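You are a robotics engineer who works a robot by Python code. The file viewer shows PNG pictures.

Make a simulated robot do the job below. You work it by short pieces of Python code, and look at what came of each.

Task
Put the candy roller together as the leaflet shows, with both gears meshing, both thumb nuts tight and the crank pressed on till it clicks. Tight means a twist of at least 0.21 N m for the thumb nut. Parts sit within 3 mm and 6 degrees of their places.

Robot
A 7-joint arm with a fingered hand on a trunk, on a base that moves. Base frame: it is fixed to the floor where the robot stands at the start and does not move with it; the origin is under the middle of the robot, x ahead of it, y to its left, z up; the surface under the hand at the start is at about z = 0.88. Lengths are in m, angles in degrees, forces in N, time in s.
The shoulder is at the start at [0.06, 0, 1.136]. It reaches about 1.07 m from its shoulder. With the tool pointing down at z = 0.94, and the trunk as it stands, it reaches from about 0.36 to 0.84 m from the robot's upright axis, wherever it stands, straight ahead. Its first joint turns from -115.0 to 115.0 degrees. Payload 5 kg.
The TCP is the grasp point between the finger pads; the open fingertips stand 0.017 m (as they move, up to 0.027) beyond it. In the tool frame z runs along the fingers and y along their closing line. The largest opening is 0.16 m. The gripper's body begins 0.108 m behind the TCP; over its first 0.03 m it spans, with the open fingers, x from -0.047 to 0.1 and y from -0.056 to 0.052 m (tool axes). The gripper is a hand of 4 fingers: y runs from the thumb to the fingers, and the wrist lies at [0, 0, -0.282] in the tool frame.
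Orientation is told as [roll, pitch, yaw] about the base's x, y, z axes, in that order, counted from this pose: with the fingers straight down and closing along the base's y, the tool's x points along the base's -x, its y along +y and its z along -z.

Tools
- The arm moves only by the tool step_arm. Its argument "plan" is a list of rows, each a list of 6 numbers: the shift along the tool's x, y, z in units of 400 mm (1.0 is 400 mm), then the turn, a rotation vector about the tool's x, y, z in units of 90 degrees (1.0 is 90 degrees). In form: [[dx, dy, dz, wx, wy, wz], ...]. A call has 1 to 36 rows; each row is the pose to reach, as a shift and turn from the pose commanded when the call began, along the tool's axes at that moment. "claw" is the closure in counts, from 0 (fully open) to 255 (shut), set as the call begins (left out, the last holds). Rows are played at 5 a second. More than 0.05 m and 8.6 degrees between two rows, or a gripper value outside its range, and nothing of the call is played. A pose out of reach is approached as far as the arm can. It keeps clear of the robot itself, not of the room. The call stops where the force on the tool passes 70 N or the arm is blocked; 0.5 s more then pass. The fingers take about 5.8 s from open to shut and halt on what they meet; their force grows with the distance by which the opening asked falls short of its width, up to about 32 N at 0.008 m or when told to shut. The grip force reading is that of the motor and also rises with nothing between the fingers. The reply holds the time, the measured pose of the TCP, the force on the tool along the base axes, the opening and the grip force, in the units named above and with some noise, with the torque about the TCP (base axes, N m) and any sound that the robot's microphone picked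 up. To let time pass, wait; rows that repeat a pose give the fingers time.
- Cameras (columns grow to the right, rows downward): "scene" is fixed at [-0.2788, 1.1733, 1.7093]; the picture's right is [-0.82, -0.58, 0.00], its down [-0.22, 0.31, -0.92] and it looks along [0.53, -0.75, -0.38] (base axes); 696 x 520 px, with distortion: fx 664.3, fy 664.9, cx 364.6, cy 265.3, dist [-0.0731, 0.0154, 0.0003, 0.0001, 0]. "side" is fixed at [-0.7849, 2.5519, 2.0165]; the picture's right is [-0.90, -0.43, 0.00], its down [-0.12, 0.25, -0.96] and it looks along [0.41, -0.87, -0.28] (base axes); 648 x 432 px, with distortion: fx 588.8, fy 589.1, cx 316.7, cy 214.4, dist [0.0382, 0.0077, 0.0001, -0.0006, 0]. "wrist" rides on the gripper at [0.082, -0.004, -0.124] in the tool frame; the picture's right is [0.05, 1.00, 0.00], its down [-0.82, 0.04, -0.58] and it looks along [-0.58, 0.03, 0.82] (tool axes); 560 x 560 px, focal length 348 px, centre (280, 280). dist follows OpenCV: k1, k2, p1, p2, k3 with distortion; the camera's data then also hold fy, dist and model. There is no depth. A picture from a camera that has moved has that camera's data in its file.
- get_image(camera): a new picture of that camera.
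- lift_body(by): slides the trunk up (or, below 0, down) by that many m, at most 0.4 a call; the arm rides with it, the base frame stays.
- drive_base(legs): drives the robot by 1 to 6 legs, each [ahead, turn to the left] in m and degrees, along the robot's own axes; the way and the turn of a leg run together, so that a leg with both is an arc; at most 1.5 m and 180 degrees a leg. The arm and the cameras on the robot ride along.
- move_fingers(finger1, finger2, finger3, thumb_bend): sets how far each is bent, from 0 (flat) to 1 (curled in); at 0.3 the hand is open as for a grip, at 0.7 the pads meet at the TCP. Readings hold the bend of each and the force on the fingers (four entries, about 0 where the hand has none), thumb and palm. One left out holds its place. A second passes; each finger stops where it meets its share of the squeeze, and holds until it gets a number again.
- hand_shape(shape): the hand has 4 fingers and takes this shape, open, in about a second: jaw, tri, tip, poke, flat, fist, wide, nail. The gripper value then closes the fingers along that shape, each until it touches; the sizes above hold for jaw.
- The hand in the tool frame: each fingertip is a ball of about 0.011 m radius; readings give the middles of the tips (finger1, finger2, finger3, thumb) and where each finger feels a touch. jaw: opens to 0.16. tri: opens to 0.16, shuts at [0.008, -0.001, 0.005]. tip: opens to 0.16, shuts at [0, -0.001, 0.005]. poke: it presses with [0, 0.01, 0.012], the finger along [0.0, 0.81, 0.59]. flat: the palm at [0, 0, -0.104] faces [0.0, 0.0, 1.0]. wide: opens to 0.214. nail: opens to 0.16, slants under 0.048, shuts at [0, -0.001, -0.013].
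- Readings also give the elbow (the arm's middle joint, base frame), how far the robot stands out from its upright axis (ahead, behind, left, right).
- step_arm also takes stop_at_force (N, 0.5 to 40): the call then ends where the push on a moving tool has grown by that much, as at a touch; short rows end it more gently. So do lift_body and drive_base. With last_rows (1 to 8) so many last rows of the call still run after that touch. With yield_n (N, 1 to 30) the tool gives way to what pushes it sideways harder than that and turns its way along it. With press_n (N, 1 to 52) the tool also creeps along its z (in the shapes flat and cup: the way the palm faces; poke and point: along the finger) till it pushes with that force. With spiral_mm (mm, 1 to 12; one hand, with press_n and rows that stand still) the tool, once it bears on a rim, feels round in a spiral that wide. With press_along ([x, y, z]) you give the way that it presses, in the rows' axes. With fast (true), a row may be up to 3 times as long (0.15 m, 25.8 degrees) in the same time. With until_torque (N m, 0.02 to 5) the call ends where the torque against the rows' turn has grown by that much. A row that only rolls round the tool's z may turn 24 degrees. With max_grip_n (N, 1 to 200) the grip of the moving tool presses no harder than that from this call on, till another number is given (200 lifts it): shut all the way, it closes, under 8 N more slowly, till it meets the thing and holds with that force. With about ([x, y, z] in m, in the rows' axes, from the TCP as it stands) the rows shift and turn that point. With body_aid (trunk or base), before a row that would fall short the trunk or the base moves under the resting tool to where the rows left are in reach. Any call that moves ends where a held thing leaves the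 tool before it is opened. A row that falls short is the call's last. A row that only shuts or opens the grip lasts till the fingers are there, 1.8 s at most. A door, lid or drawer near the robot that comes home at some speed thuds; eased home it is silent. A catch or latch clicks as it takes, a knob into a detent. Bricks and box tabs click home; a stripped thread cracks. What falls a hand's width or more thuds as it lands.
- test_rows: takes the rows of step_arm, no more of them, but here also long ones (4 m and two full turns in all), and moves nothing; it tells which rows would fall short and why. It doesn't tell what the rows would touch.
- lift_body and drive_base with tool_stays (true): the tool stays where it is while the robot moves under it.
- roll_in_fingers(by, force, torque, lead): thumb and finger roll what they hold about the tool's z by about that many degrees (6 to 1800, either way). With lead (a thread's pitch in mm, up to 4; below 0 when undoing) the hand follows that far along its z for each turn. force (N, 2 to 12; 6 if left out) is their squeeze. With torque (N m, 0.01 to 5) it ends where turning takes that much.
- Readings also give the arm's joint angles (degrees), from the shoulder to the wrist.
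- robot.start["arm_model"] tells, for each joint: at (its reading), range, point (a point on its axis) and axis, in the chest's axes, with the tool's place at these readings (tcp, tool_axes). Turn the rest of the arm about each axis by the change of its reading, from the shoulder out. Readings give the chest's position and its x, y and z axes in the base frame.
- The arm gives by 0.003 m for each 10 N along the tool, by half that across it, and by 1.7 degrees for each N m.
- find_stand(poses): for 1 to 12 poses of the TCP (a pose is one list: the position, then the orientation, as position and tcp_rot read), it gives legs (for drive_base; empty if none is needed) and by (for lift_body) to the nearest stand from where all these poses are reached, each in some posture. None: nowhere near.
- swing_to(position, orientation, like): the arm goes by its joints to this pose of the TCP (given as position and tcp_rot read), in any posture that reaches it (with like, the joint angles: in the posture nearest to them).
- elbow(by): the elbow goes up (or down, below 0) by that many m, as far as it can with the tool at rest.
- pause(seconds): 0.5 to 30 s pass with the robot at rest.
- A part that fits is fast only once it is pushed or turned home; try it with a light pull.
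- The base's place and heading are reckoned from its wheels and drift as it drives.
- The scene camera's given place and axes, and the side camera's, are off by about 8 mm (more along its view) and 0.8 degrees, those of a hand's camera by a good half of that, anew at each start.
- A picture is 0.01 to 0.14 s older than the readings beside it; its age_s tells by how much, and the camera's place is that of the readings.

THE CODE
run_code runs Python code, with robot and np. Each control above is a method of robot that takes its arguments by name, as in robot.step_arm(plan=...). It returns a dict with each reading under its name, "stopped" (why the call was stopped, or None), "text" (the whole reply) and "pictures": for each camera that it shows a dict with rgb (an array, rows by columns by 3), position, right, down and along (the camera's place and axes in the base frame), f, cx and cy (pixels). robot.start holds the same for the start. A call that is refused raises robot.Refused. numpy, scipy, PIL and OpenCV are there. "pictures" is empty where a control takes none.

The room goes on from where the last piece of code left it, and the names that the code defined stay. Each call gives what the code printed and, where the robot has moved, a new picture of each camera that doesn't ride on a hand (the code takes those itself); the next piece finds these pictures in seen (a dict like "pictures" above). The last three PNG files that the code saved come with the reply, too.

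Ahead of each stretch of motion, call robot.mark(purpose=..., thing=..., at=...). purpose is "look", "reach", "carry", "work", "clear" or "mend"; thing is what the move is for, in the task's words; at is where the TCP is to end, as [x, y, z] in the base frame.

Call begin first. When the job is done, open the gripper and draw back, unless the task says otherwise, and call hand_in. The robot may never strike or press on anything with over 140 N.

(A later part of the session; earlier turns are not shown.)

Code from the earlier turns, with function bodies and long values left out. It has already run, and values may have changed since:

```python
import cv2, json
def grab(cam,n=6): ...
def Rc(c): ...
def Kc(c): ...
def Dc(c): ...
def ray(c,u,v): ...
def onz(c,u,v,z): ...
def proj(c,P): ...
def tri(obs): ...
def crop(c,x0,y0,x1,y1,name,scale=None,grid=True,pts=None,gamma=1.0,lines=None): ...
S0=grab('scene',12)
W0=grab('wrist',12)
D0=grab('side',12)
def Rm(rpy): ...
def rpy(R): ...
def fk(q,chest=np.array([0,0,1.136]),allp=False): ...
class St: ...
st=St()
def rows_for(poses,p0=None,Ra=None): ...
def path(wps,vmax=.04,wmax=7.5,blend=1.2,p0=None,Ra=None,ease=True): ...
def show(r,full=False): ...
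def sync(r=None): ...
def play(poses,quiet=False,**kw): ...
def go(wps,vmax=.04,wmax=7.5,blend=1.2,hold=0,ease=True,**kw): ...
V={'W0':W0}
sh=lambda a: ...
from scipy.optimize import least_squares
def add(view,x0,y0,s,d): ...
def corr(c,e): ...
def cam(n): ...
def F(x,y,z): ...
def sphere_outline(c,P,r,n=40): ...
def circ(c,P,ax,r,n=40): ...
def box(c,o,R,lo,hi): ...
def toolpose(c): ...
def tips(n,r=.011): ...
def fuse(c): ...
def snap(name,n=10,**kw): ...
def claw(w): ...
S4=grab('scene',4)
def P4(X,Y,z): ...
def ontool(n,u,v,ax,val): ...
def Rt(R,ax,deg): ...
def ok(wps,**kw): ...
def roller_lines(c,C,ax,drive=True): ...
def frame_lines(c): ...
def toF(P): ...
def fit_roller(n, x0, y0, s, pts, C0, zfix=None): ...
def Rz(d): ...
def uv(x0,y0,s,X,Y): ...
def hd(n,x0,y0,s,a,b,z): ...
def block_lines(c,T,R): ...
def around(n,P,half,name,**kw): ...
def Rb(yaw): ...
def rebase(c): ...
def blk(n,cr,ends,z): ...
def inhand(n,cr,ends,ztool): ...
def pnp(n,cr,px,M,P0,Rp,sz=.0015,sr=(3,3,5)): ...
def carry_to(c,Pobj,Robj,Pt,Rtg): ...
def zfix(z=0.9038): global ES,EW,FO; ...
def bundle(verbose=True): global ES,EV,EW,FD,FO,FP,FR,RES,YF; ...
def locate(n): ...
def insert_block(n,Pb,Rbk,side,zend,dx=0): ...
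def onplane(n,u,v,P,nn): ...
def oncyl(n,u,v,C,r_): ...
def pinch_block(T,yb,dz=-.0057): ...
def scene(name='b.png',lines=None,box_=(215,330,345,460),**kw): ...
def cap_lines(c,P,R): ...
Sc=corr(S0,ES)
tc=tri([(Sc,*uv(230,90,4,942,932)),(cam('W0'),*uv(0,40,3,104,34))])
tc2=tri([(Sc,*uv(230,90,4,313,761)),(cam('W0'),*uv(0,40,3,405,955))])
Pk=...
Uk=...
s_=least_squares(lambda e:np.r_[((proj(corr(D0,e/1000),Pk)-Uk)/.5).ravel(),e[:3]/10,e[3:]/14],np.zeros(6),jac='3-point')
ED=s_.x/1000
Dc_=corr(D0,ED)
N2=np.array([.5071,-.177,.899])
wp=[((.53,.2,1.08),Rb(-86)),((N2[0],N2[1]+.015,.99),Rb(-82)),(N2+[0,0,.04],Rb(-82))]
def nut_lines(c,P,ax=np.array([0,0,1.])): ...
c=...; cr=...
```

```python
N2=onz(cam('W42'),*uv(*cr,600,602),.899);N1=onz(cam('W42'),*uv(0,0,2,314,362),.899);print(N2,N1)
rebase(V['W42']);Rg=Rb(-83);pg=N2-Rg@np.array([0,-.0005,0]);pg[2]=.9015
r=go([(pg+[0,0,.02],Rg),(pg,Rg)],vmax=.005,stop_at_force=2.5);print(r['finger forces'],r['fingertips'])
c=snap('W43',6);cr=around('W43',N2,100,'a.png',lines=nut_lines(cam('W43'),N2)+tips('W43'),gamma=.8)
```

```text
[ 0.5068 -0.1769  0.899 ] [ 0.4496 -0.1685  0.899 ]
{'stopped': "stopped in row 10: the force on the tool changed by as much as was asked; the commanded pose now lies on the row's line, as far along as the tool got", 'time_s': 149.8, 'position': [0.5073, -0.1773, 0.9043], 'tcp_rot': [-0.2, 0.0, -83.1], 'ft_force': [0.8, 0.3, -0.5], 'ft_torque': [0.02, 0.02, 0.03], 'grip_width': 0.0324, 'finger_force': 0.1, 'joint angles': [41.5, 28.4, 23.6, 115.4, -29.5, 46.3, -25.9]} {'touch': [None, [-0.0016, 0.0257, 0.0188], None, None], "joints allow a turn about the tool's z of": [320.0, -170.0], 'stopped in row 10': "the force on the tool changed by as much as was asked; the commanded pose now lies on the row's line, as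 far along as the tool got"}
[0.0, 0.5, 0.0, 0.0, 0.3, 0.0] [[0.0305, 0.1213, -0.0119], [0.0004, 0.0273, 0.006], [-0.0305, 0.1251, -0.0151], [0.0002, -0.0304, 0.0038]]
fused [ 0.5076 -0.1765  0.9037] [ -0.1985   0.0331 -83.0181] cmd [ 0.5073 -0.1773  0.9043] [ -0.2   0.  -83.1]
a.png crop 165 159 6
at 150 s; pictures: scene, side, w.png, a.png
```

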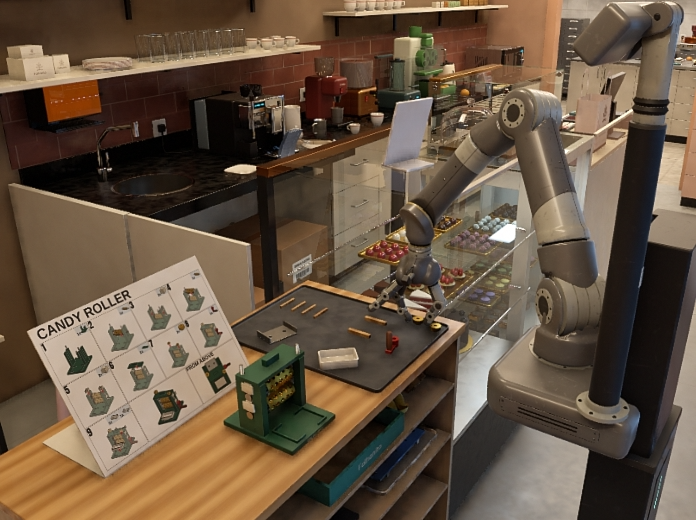

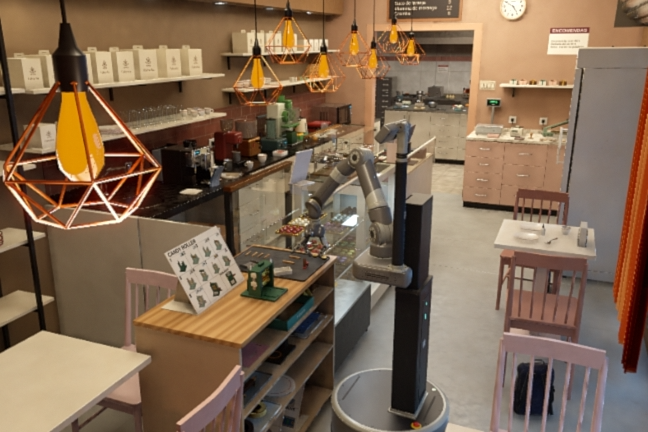

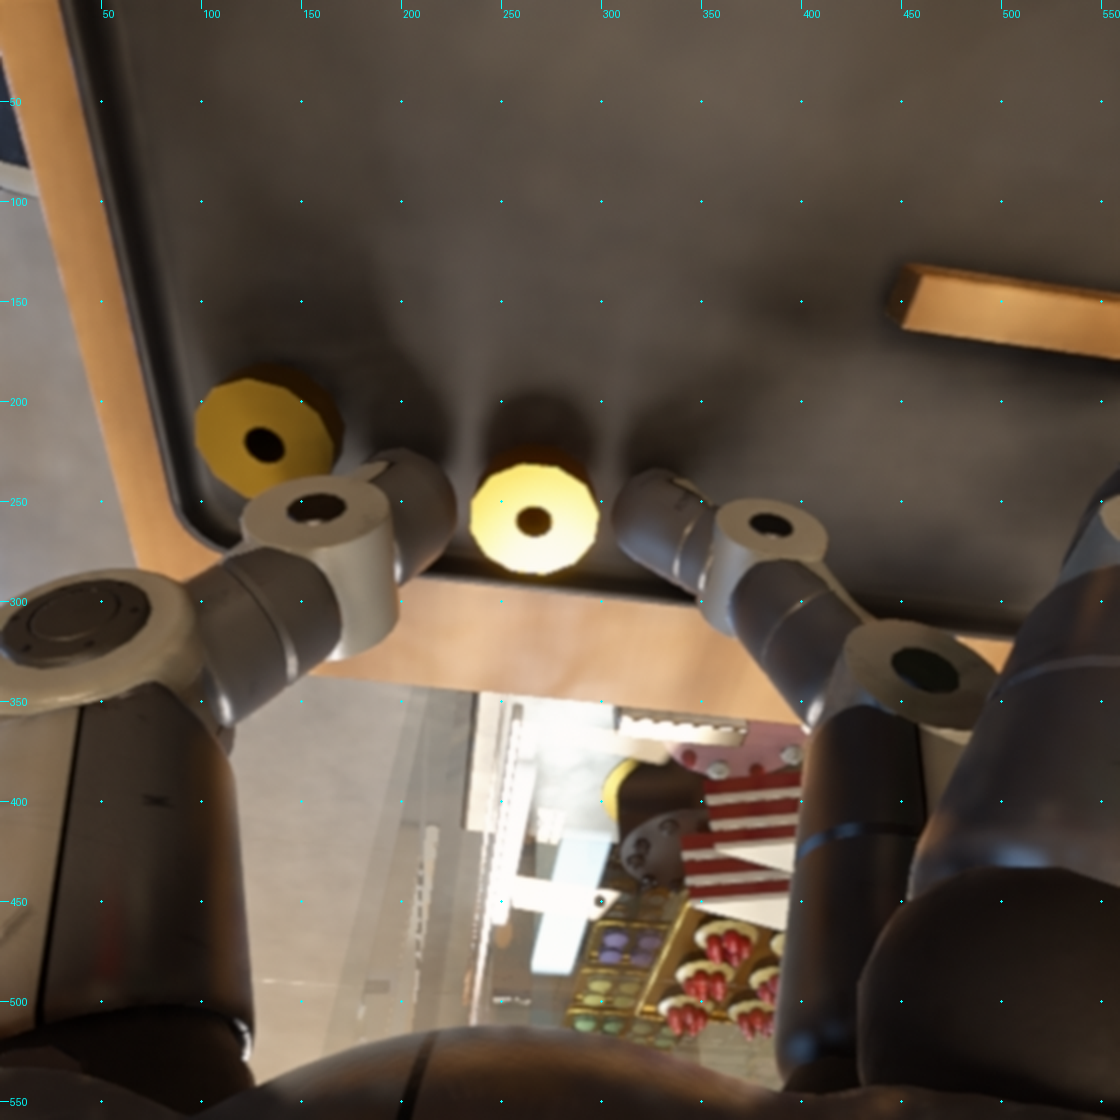

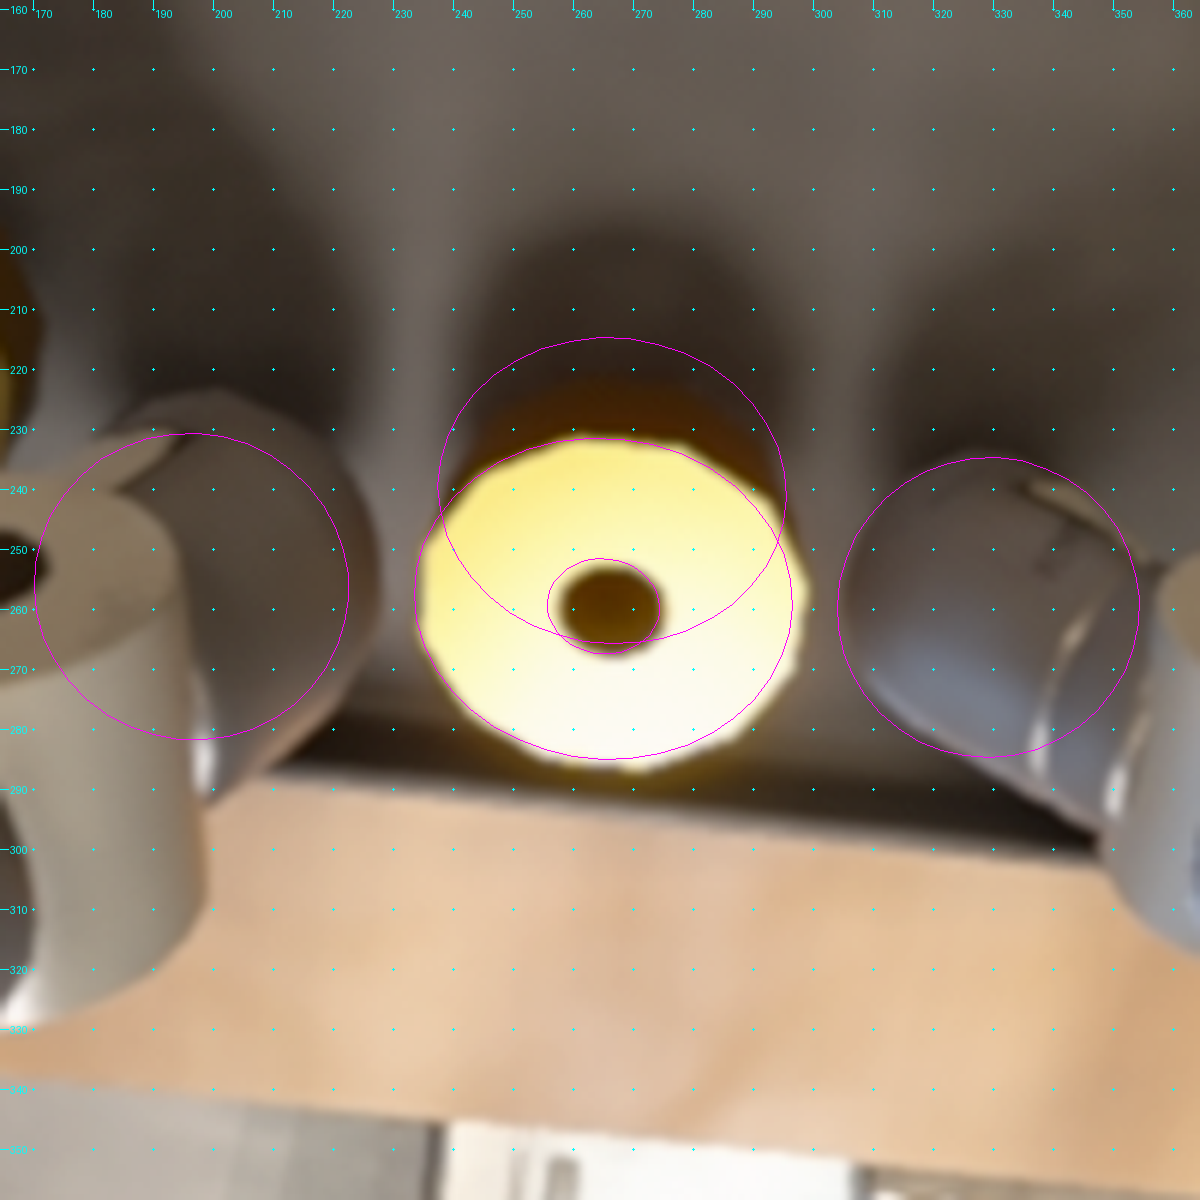

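```python
rebase(V['W43'])
r=play([(st.p,st.R)]*6,claw=255,max_grip_n=8,press_n=3);print(r['finger forces'],r['fingertips'])
c=snap('W44',4);cr=around('W44',N2,100,'b.png',lines=nut_lines(cam('W44'),N2)+tips('W44'),gamma=.8)
if .02<r['grip_width']<.03:
    robot.mark(purpose='carry',thing='thumb nut',at=list(F(FD['sx'],FD['sy'],.16)))
    rebase(c)
    r=go([(st.p+[0,0,.02],st.R)],vmax=.008);print(r['finger forces'],r['fingertips'])
    c=snap('W45',6);crop(c,cr[0],cr[1],cr[0]+200,cr[1]+200,'a.png',scale=6,gamma=.6)
```

```text
{'stopped': None, 'time_s': 152.1, 'position': [0.508, -0.1756, 0.903], 'tcp_rot': [0.1, 0.0, -82.9], 'ft_force': [1.1, 0.9, 3.8], 'ft_torque': [-0.05, -0.24, 0.06], 'grip_width': 0.0233, 'finger_force': 7.5, 'joint angles': [41.5, 28.3, 23.6, 115.5, -29.4, 45.8, -25.8]} {'mean force': [-0.19, 0.09, 3.16], 'touch': [None, [-0.0034, 0.014, 0.0058], [-0.0308, 0.0986, 0.0109], [-0.0003, -0.0158, 0.0055]], "joints allow a turn about the tool's z of": [320.0, -170.0]}
[0.0, 6.0, 2.3, 0.1, 7.5, 0.1] [[0.0294, 0.0989, 0.0031], [0.0002, 0.0226, 0.0058], [-0.0306, 0.1007, 0.0015], [-0.0003, -0.0239, 0.0045]]
fused [ 0.5083 -0.1763  0.9031] [  0.1624  -0.0951 -82.8938] cmd [ 0.508  -0.1756  0.903 ] [  0.1   0.  -82.9]
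b.png crop 163 160 6
{'stopped': None, 'time_s': 153.4, 'position': [0.5076, -0.1769, 0.9222], 'tcp_rot': [-0.3, 0.0, -82.9], 'ft_force': [-0.2, -0.5, -0.2], 'ft_torque': [0.0, 0.0, 0.01], 'grip_width': 0.0249, 'finger_force': 3.6, 'joint angles': [42.2, 26.3, 24.3, 114.9, -28.7, 49.0, -28.0]} {'touch': [None, [-0.0028, 0.0142, 0.0065], None, [-0.0004, -0.0147, 0.0038]], "joints allow a turn about the tool's z of": [330.0, -160.0]}
[0.0, 3.4, 0.1, 0.0, 3.6, 0.0] [[0.0303, 0.1053, -0.001], [0.0002, 0.0226, 0.0058], [-0.0302, 0.1061, -0.0009], [-0.0003, -0.0252, 0.0036]]
fused [ 0.5079 -0.1774  0.923 ] [ -0.2104   0.0226 -83.0251] cmd [ 0.5083 -0.1763  0.9231] [  0.1624  -0.0951 -82.8938]
at 153 s; pictures: scene, side, b.png, w.png, a.png
```

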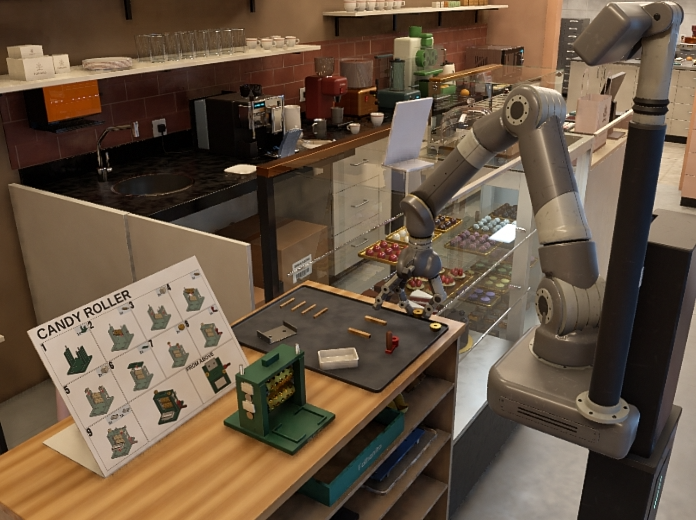

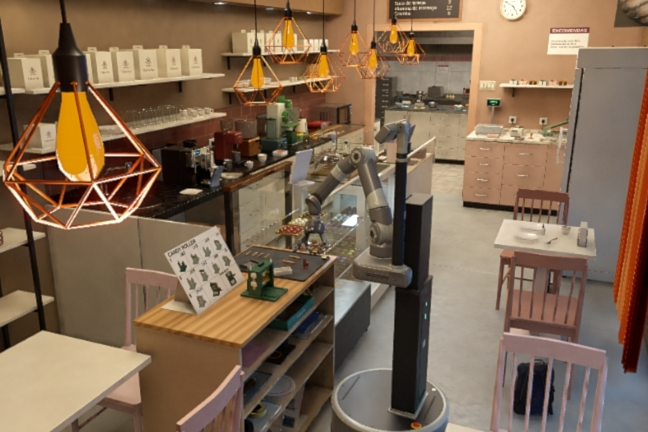

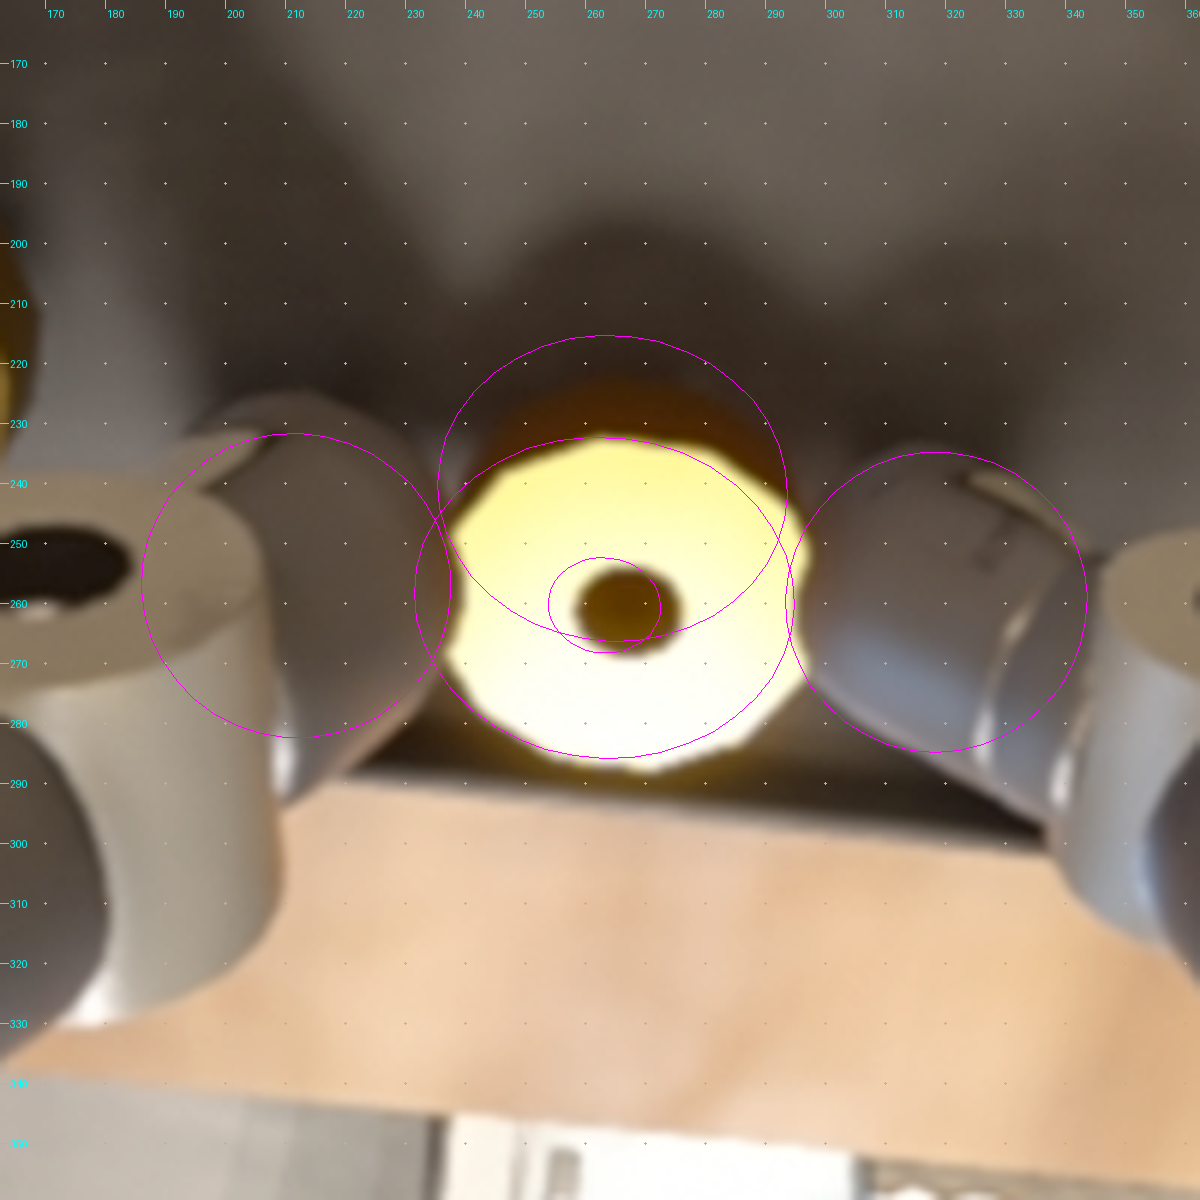

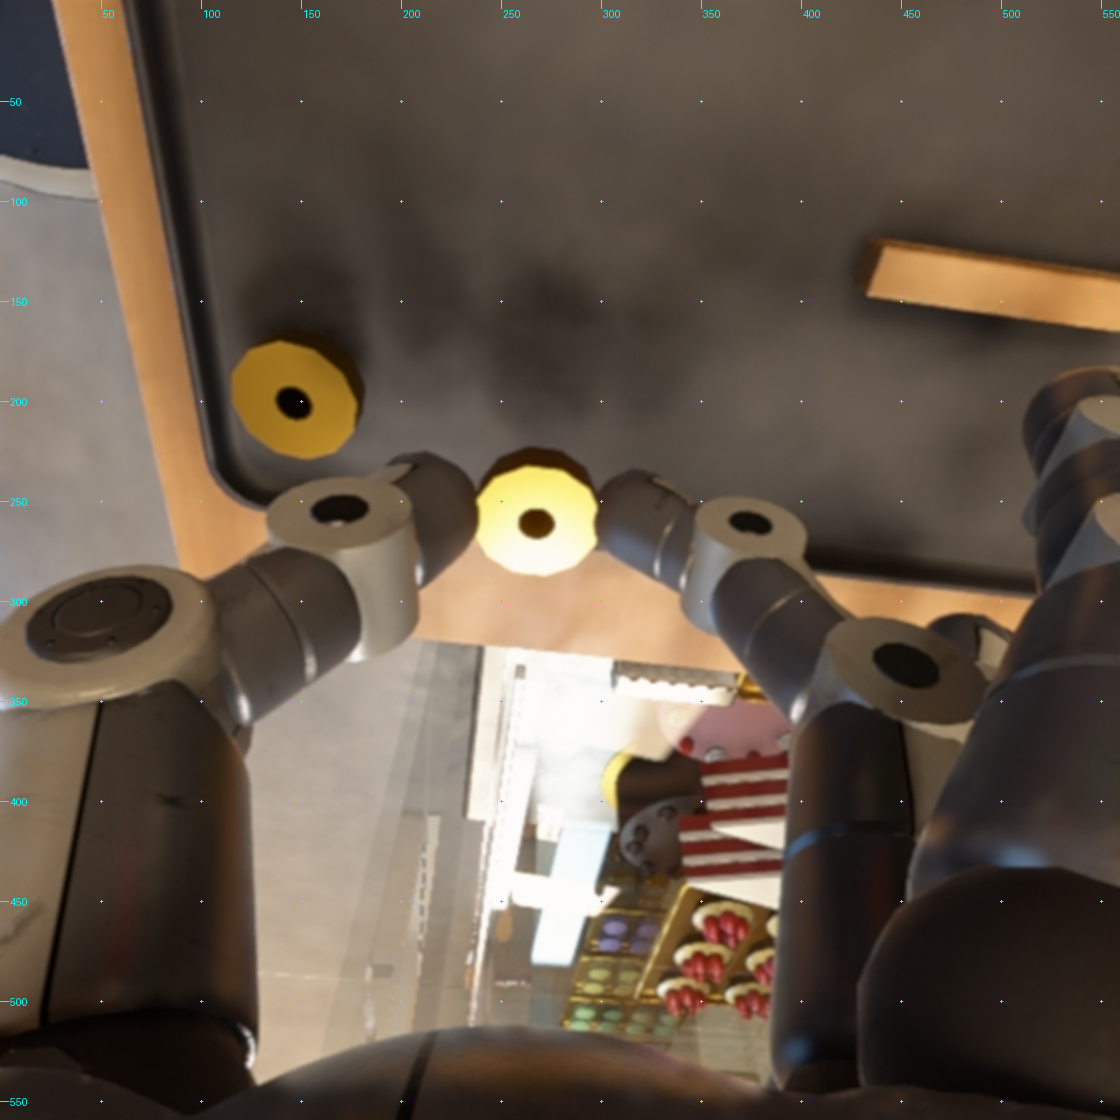

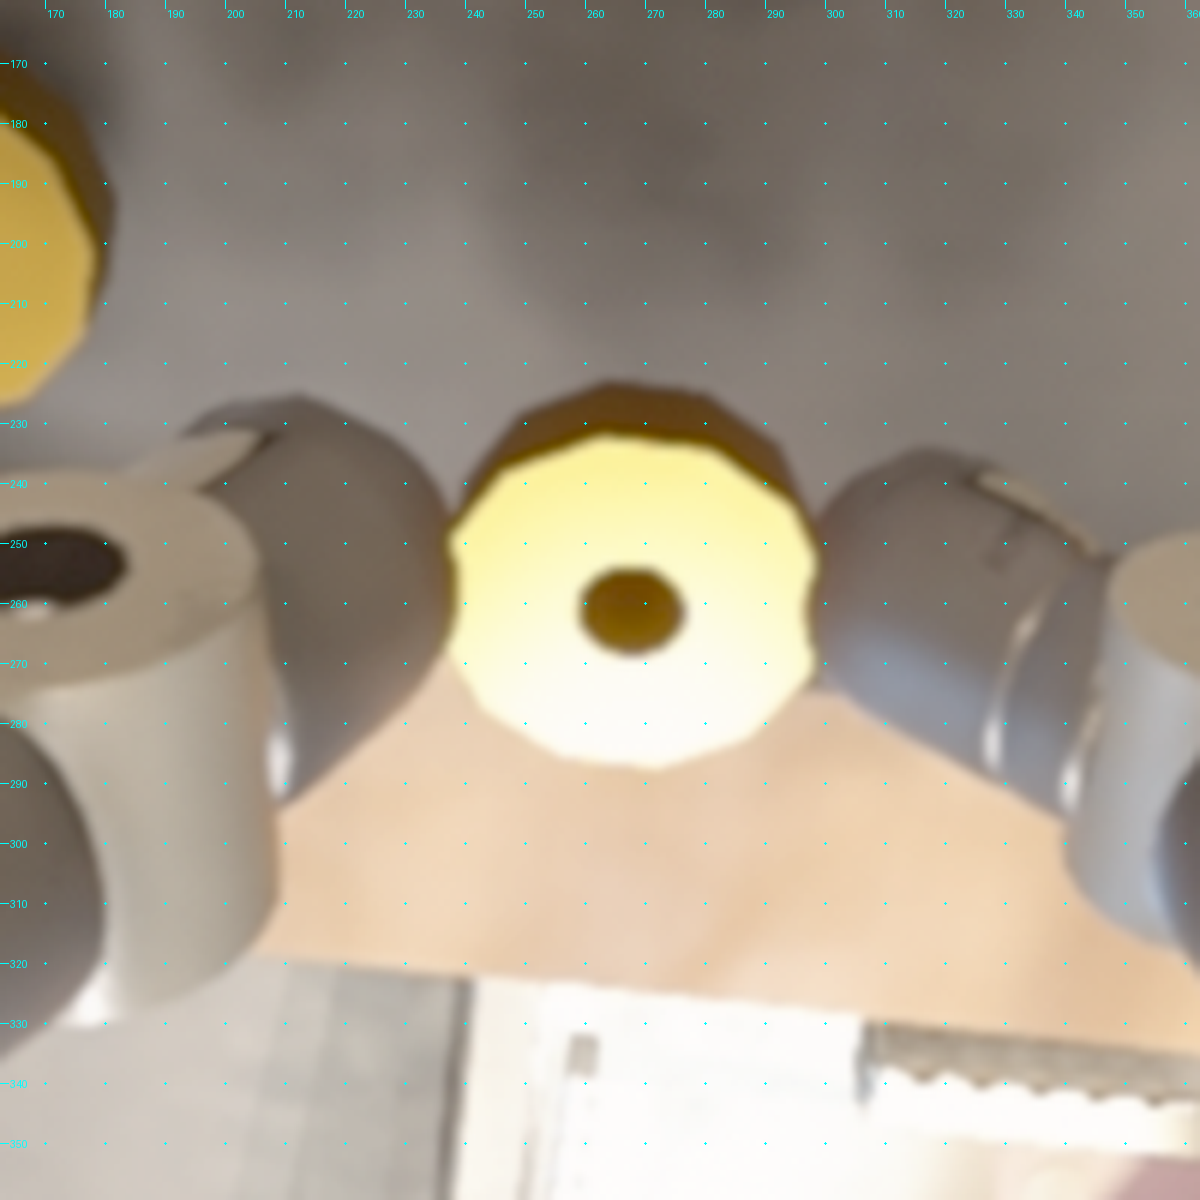

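```python
SL=np.array([FD['sx'],FD['sy'],0]);YN=-138.
def nut_px(c):
    a=c['rgb'].astype(np.float32);x0,y0=250,243;sub=cv2.resize(a[y0:y0+38,x0:x0+36,1],None,fx=4,fy=4,interpolation=cv2.INTER_CUBIC)
    m=(sub<(sub.min()+np.median(sub))/2).astype(np.uint8);n,lab,stt,cen=cv2.connectedComponentsWithStats(m)
    i=1+np.argmin(np.hypot(cen[1:,0]-70,cen[1:,1]-74)+1000*(stt[1:,4]<800));return x0+(cen[i,0]+.5)/4-.5,y0+(cen[i,1]+.5)/4-.5,stt[i,4]/16
print(nut_px(V['W45']))
wp=[(st.p+[0,.01,.06],st.R),((.53,.12,1.08),Rb(-105)),(F(SL[0],SL[1]-.01,.205),Rb(YN)),(F(SL[0],SL[1],.172),Rb(YN))]
if ok(wp):
    r=go(wp,vmax=.03,blend=2,hold=1);print(r['finger forces'],r['fingertips'])
c=snap('W46');print(nut_px(c));crop(c,0,0,560,420,'w.png',scale=3,lines=frame_lines(cam('W46')),gamma=.7)
cr=around('W46',c['tp']-[0,0,.015],75,'a.png',lines=frame_lines(cam('W46')),gamma=.7)
```

```text
(np.float64(267.7726890113254), np.float64(261.3009259259259), np.float64(204.1875))
every row is in reach
{'stopped': None, 'time_s': 159.1, 'position': [0.5533, 0.4118, 1.0627], 'tcp_rot': [-0.2, 0.1, -138.2], 'ft_force': [1.3, -0.4, -0.7], 'ft_torque': [0.01, -0.02, -0.01], 'grip_width': 0.024, 'finger_force': 3.7, 'joint angles': [-21.5, 38.5, 30.0, 73.0, -44.2, 87.0, 74.3]} {'touch': [None, [-0.0028, 0.0141, 0.0056], None, [-0.0002, -0.0142, 0.0047]], "joints allow a turn about the tool's z of": [110.0, -250.0]}
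[0.0, 3.3, 0.0, 0.0, 3.6, 0.0] [[0.0303, 0.1053, -0.001], [0.0002, 0.0226, 0.0058], [-0.0305, 0.1041, -0.0009], [-0.0001, -0.0238, 0.0042]]
fused [0.5535 0.4122 1.0633] [  -0.159     0.1397 -138.2509] cmd [0.5517 0.4132 1.0644] [   0.    0. -138.]
(np.float64(268.2310409457901), np.float64(261.3001730103806), np.float64(216.75))
a.png crop 192 172 8
at 159 s; pictures: scene, side, w.png, a.png
```

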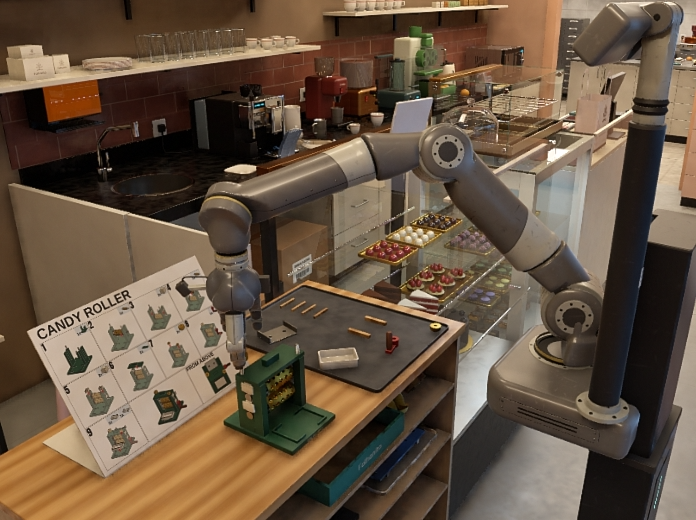

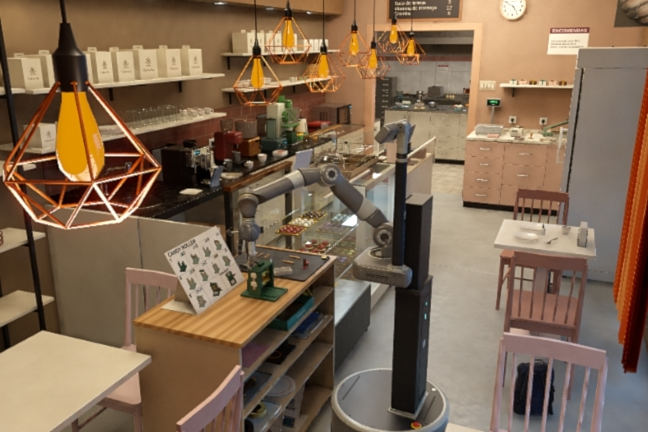

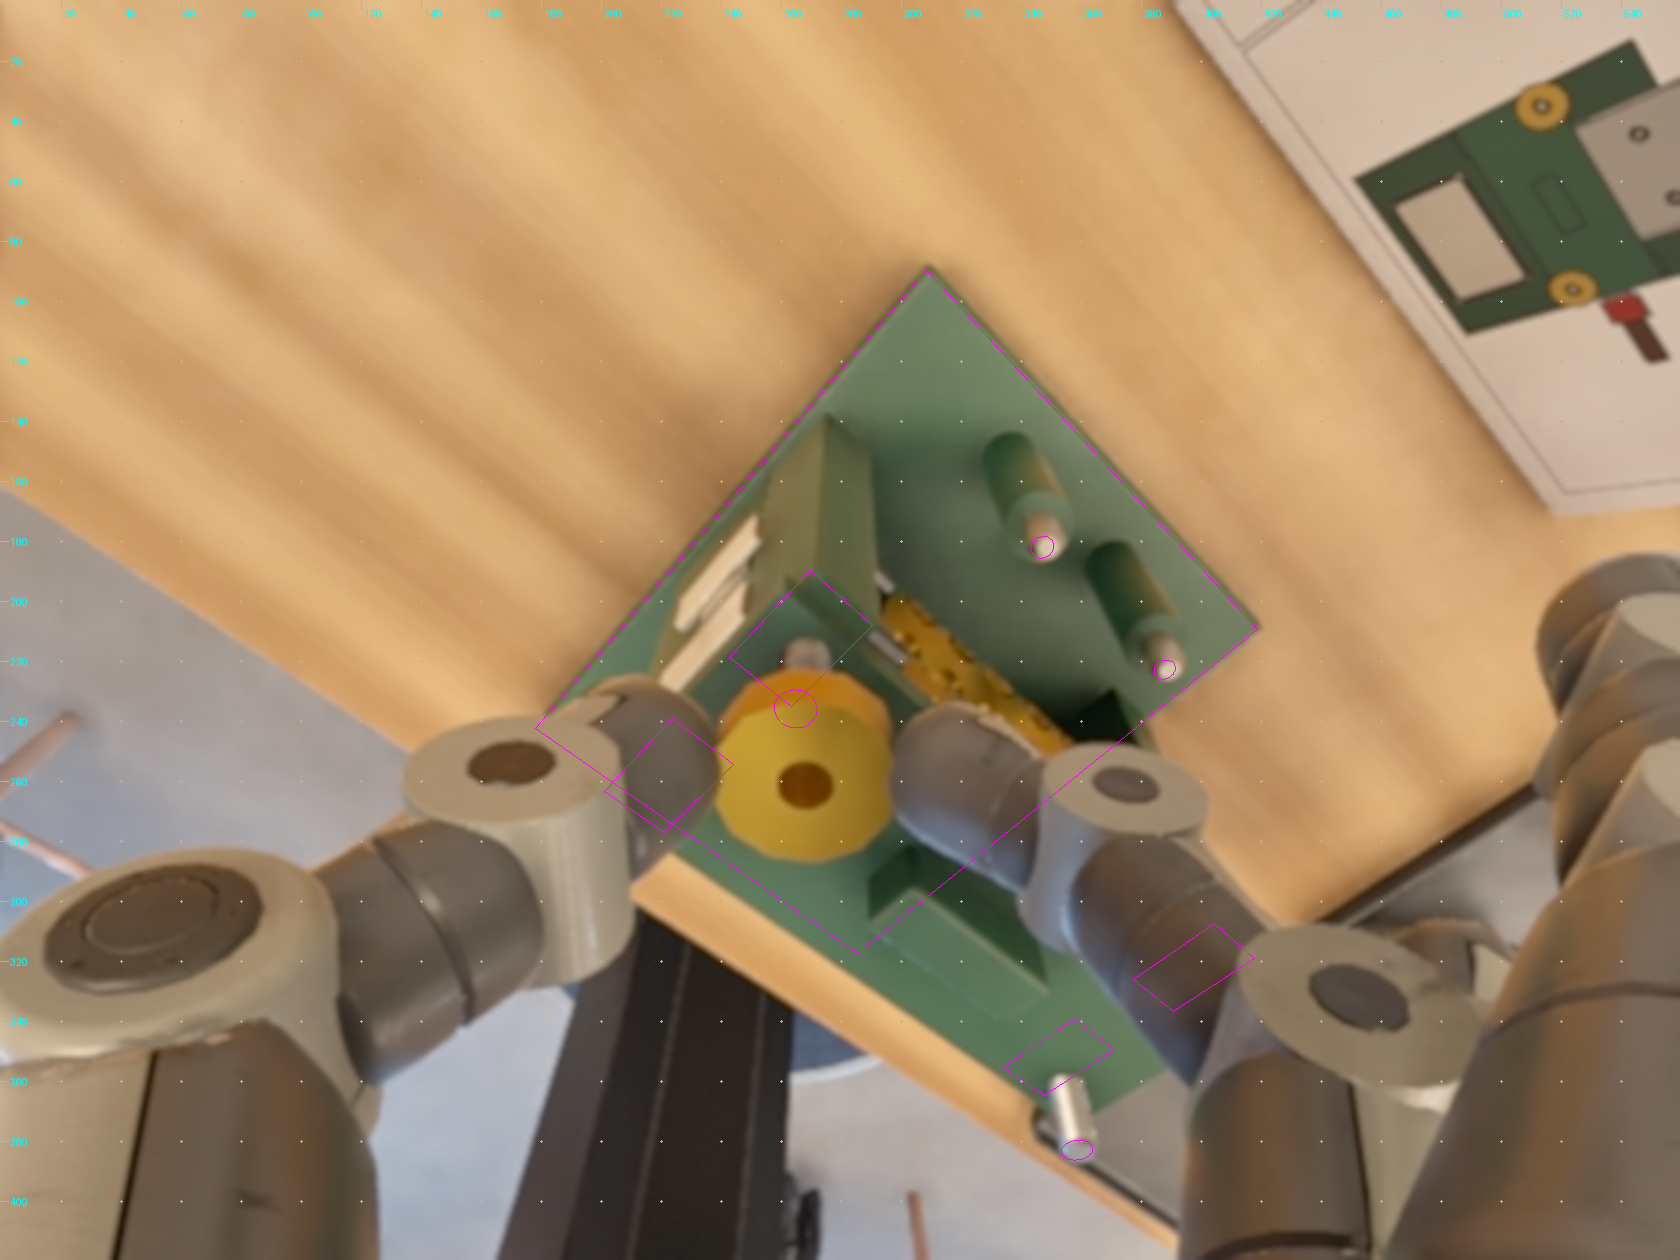

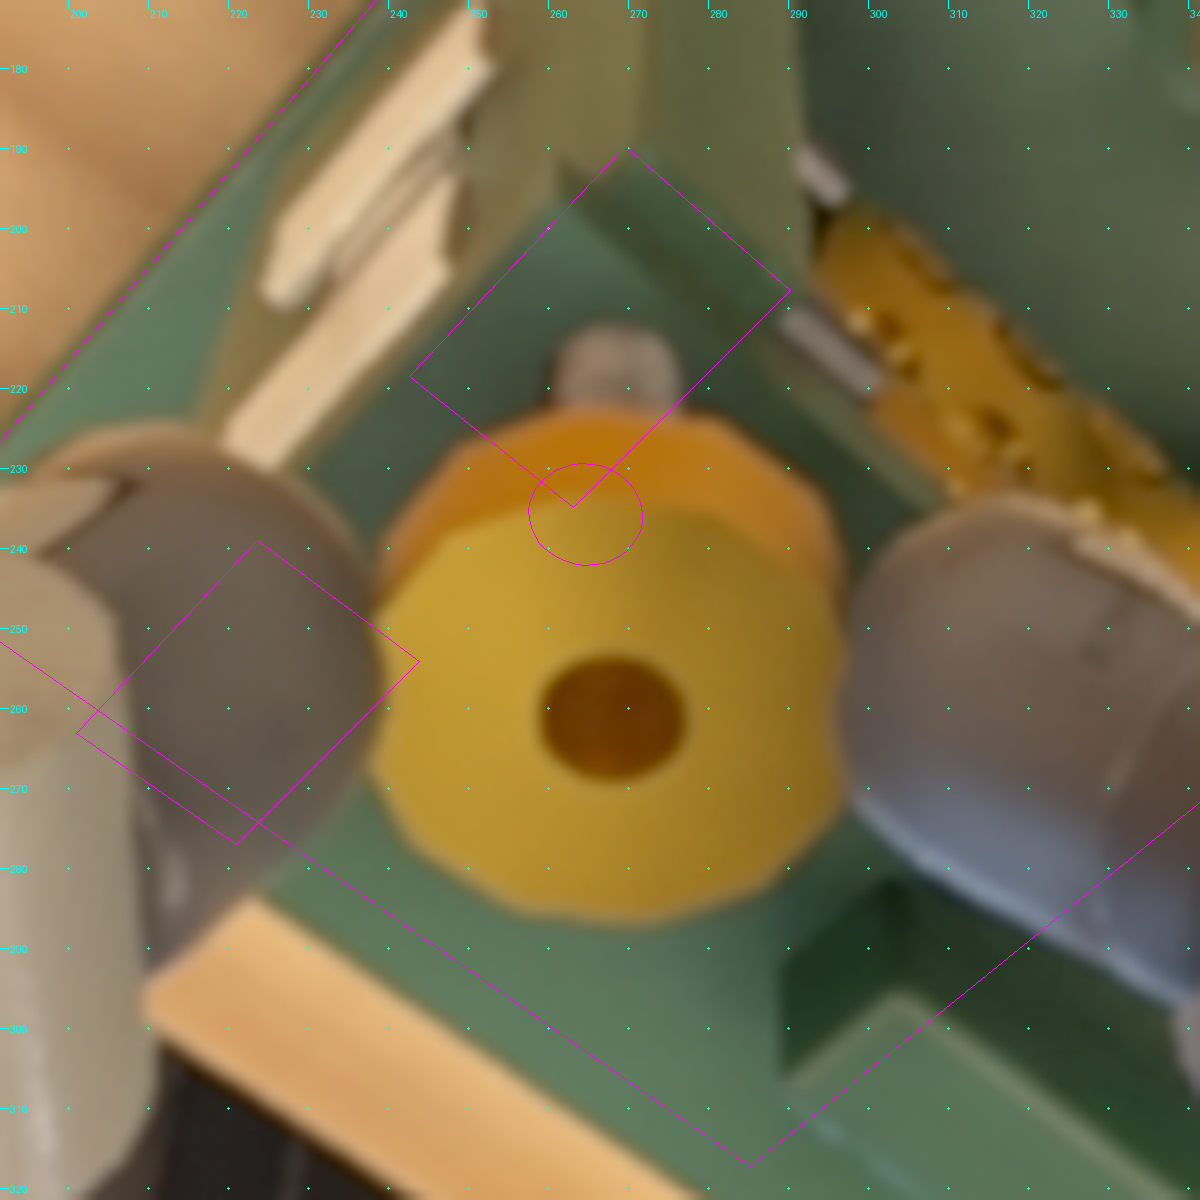

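```python
add('W40',30,10,3,{'sx,sy,sh':(953,341),'xf,yh,0':(204,92),'xb,yh,0':(1089,150),'px,py,ph':(1032,488),'-sx,-sy,sh':(572,1122),'b,d,h':(1016,221)})
add('W41',100,30,3,{'sx,sy,sh':(673,197),'-sx,-sy,sh':(398,831),'px,py,ph':(760,345),'px,-py,ph':(729,528),'xb,yh,0':(813,76),'xf,-yh,0':(178,564),'xb,-yh,0':(726,586)})
add('W26',0,0,2,{'-sx,-sy,sh':(808,338),'b,-d,h':(297,188),'a,-d,h':(499,195),'-a,-d,h':(644,203),'-b,-d,h':(824,211),'b,-c,h':(317,325),'a,-c,h':(500,327),'-a,-c,h':(630,330),'xb,-yh,0':(207,91),'xf,-yh,0':(901,131)})
add('W46',0,0,3,{'xb,yh,0':(929,270),'xb,-yh,0':(1261,629),'px,py,ph':(1045,549),'px,-py,ph':(1167,670),'-sx,-sy,sh':(1078,1154),'b,d,0':(826,413)})
add('W46',192,172,8,{'b,d,h':(637,148),'b,c,h':(806,290)})
bundle(False)
locate('W46');c=V['W46']
zn=V['W44']['tp'][2]-.899;print(zn,toF(onz(cam('W44'),*nut_px(V['W44'])[:2],.899)))
for dz in(.003,.004,.005):
    Pn=onz(cam('W46'),*nut_px(c)[:2],c['tp'][2]-dz);print(dz,toF(Pn),c['tR'].T@(Pn-c['tp']))
print('stud base',toF(onz(cam('W46'),*uv(*cr,617,324),FO[2]+.1238)-c['tR'][:,0]*.0042))
```

```text
rms 0.402683966377712 EW [ 0.0057  0.0009  0.0005 -0.006   0.0008 -0.0052  0.0006] frame [0.5338 0.3522 0.8922] 2.4461902079923337 {'a': 8.7, 'b': 31.7, 'c': 52.4, 'd': 67.7, 'h': 116.6, 'hs': 33.7, 'xf': -103.9, 'xb': 74.0, 'yh': 71.0, 'sx': 20.9, 'sy': 60.2, 'sh': 143.7, 'px': 55.9, 'py': 22.0, 'ph': 68.1}
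[(('W0', 'xf,-yh,0'), array([ 1.7, -0.3])), (('W0', 'xb,-yh,0'), array([-1.3,  0.6])), (('W15', 'a,-d,h'), array([-1.2, -0.6])), (('W15', 'b,-c,h'), array([1.3, 0.2])), (('W15', '-a,-c,h'), array([2.1, 0.3])), (('W17', 'sx,sy,sh'), array([ 1.2, -0.1])), (('W25', '-b,-d,0'), array([1.4, 0.8])), (('W26', '-sx,-sy,sh'), array([1.5, 0.5])), (('W29', '-a,c,h'), array([-0. , -1.3])), (('W32', 'a,-c,h'), array([ 0.1, -1.2]))]
locate [-0.4 -0.3  0.   0.5  0.1 -0.2] rms 0.36 tcp in frame [0.0222 0.0595 0.1708]
0.004077253910738654 [-0.0478 -0.5276  0.0068]
0.003 [0.0227 0.0592 0.1678] [0.0001 0.0005 0.003 ]
0.004 [0.0222 0.0588 0.1668] [-0.0005  0.0005  0.004 ]
0.005 [0.0217 0.0584 0.1658] [-0.0011  0.0005  0.005 ]
stud base [0.0208 0.0595 0.1238]
at 159 s; pictures: none, as the robot has not moved
```

```python
rebase(V['W46']);p1=st.p+FR@np.array([-.0013,.0012,0]);Rn=Rb(YN)
r=go([(p1-[0,0,.002],Rn),(p1-[0,0,.028],Rn)],vmax=.002,blend=0,stop_at_force=2)
print(r['finger forces'],toF(r['position']))
c=snap('W47');print(nut_px(c));cr=around('W47',c['tp']-[0,0,.015],75,'a.png',lines=frame_lines(cam('W47')),gamma=.7)
s=scene(box_=(210,325,290,405))
```

```text
{'stopped': "stopped in row 13: the force on the tool changed by as much as was asked; the commanded pose now lies on the row's line, as far along as the tool got", 'time_s': 162.2, 'position': [0.553, 0.4141, 1.0427], 'tcp_rot': [0.4, -0.6, -138.1], 'ft_force': [1.3, -0.3, -1.3], 'ft_torque': [0.01, -0.03, 0.04], 'grip_width': 0.0245, 'finger_force': 3.0, 'joint angles': [-22.2, 39.8, 29.4, 73.9, -44.2, 85.0, 75.7]} {'touch': [None, [-0.0031, 0.0158, 0.006], None, [-0.0001, -0.0134, 0.0046]], "joints allow a turn about the tool's z of": [110.0, -260.0], 'stopped in row 13': "the force on the tool changed by as much as was asked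; the commanded pose now lies on the row's line, as far along as the tool got"}
[0.1, 3.8, 0.0, 0.1, 3.0, 0.0] [0.0218 0.061  0.1505]
fused [0.5525 0.414  1.0423] [   0.3425   -0.4609 -138.1619] cmd [0.553  0.4141 1.0427] [   0.4   -0.6 -138.1]
(np.float64(269.38182674199624), np.float64(264.2638888888889), np.float64(66.375))
a.png crop 192 172 8
at 162 s; pictures: scene, side, w.png, a.png, b.png
```

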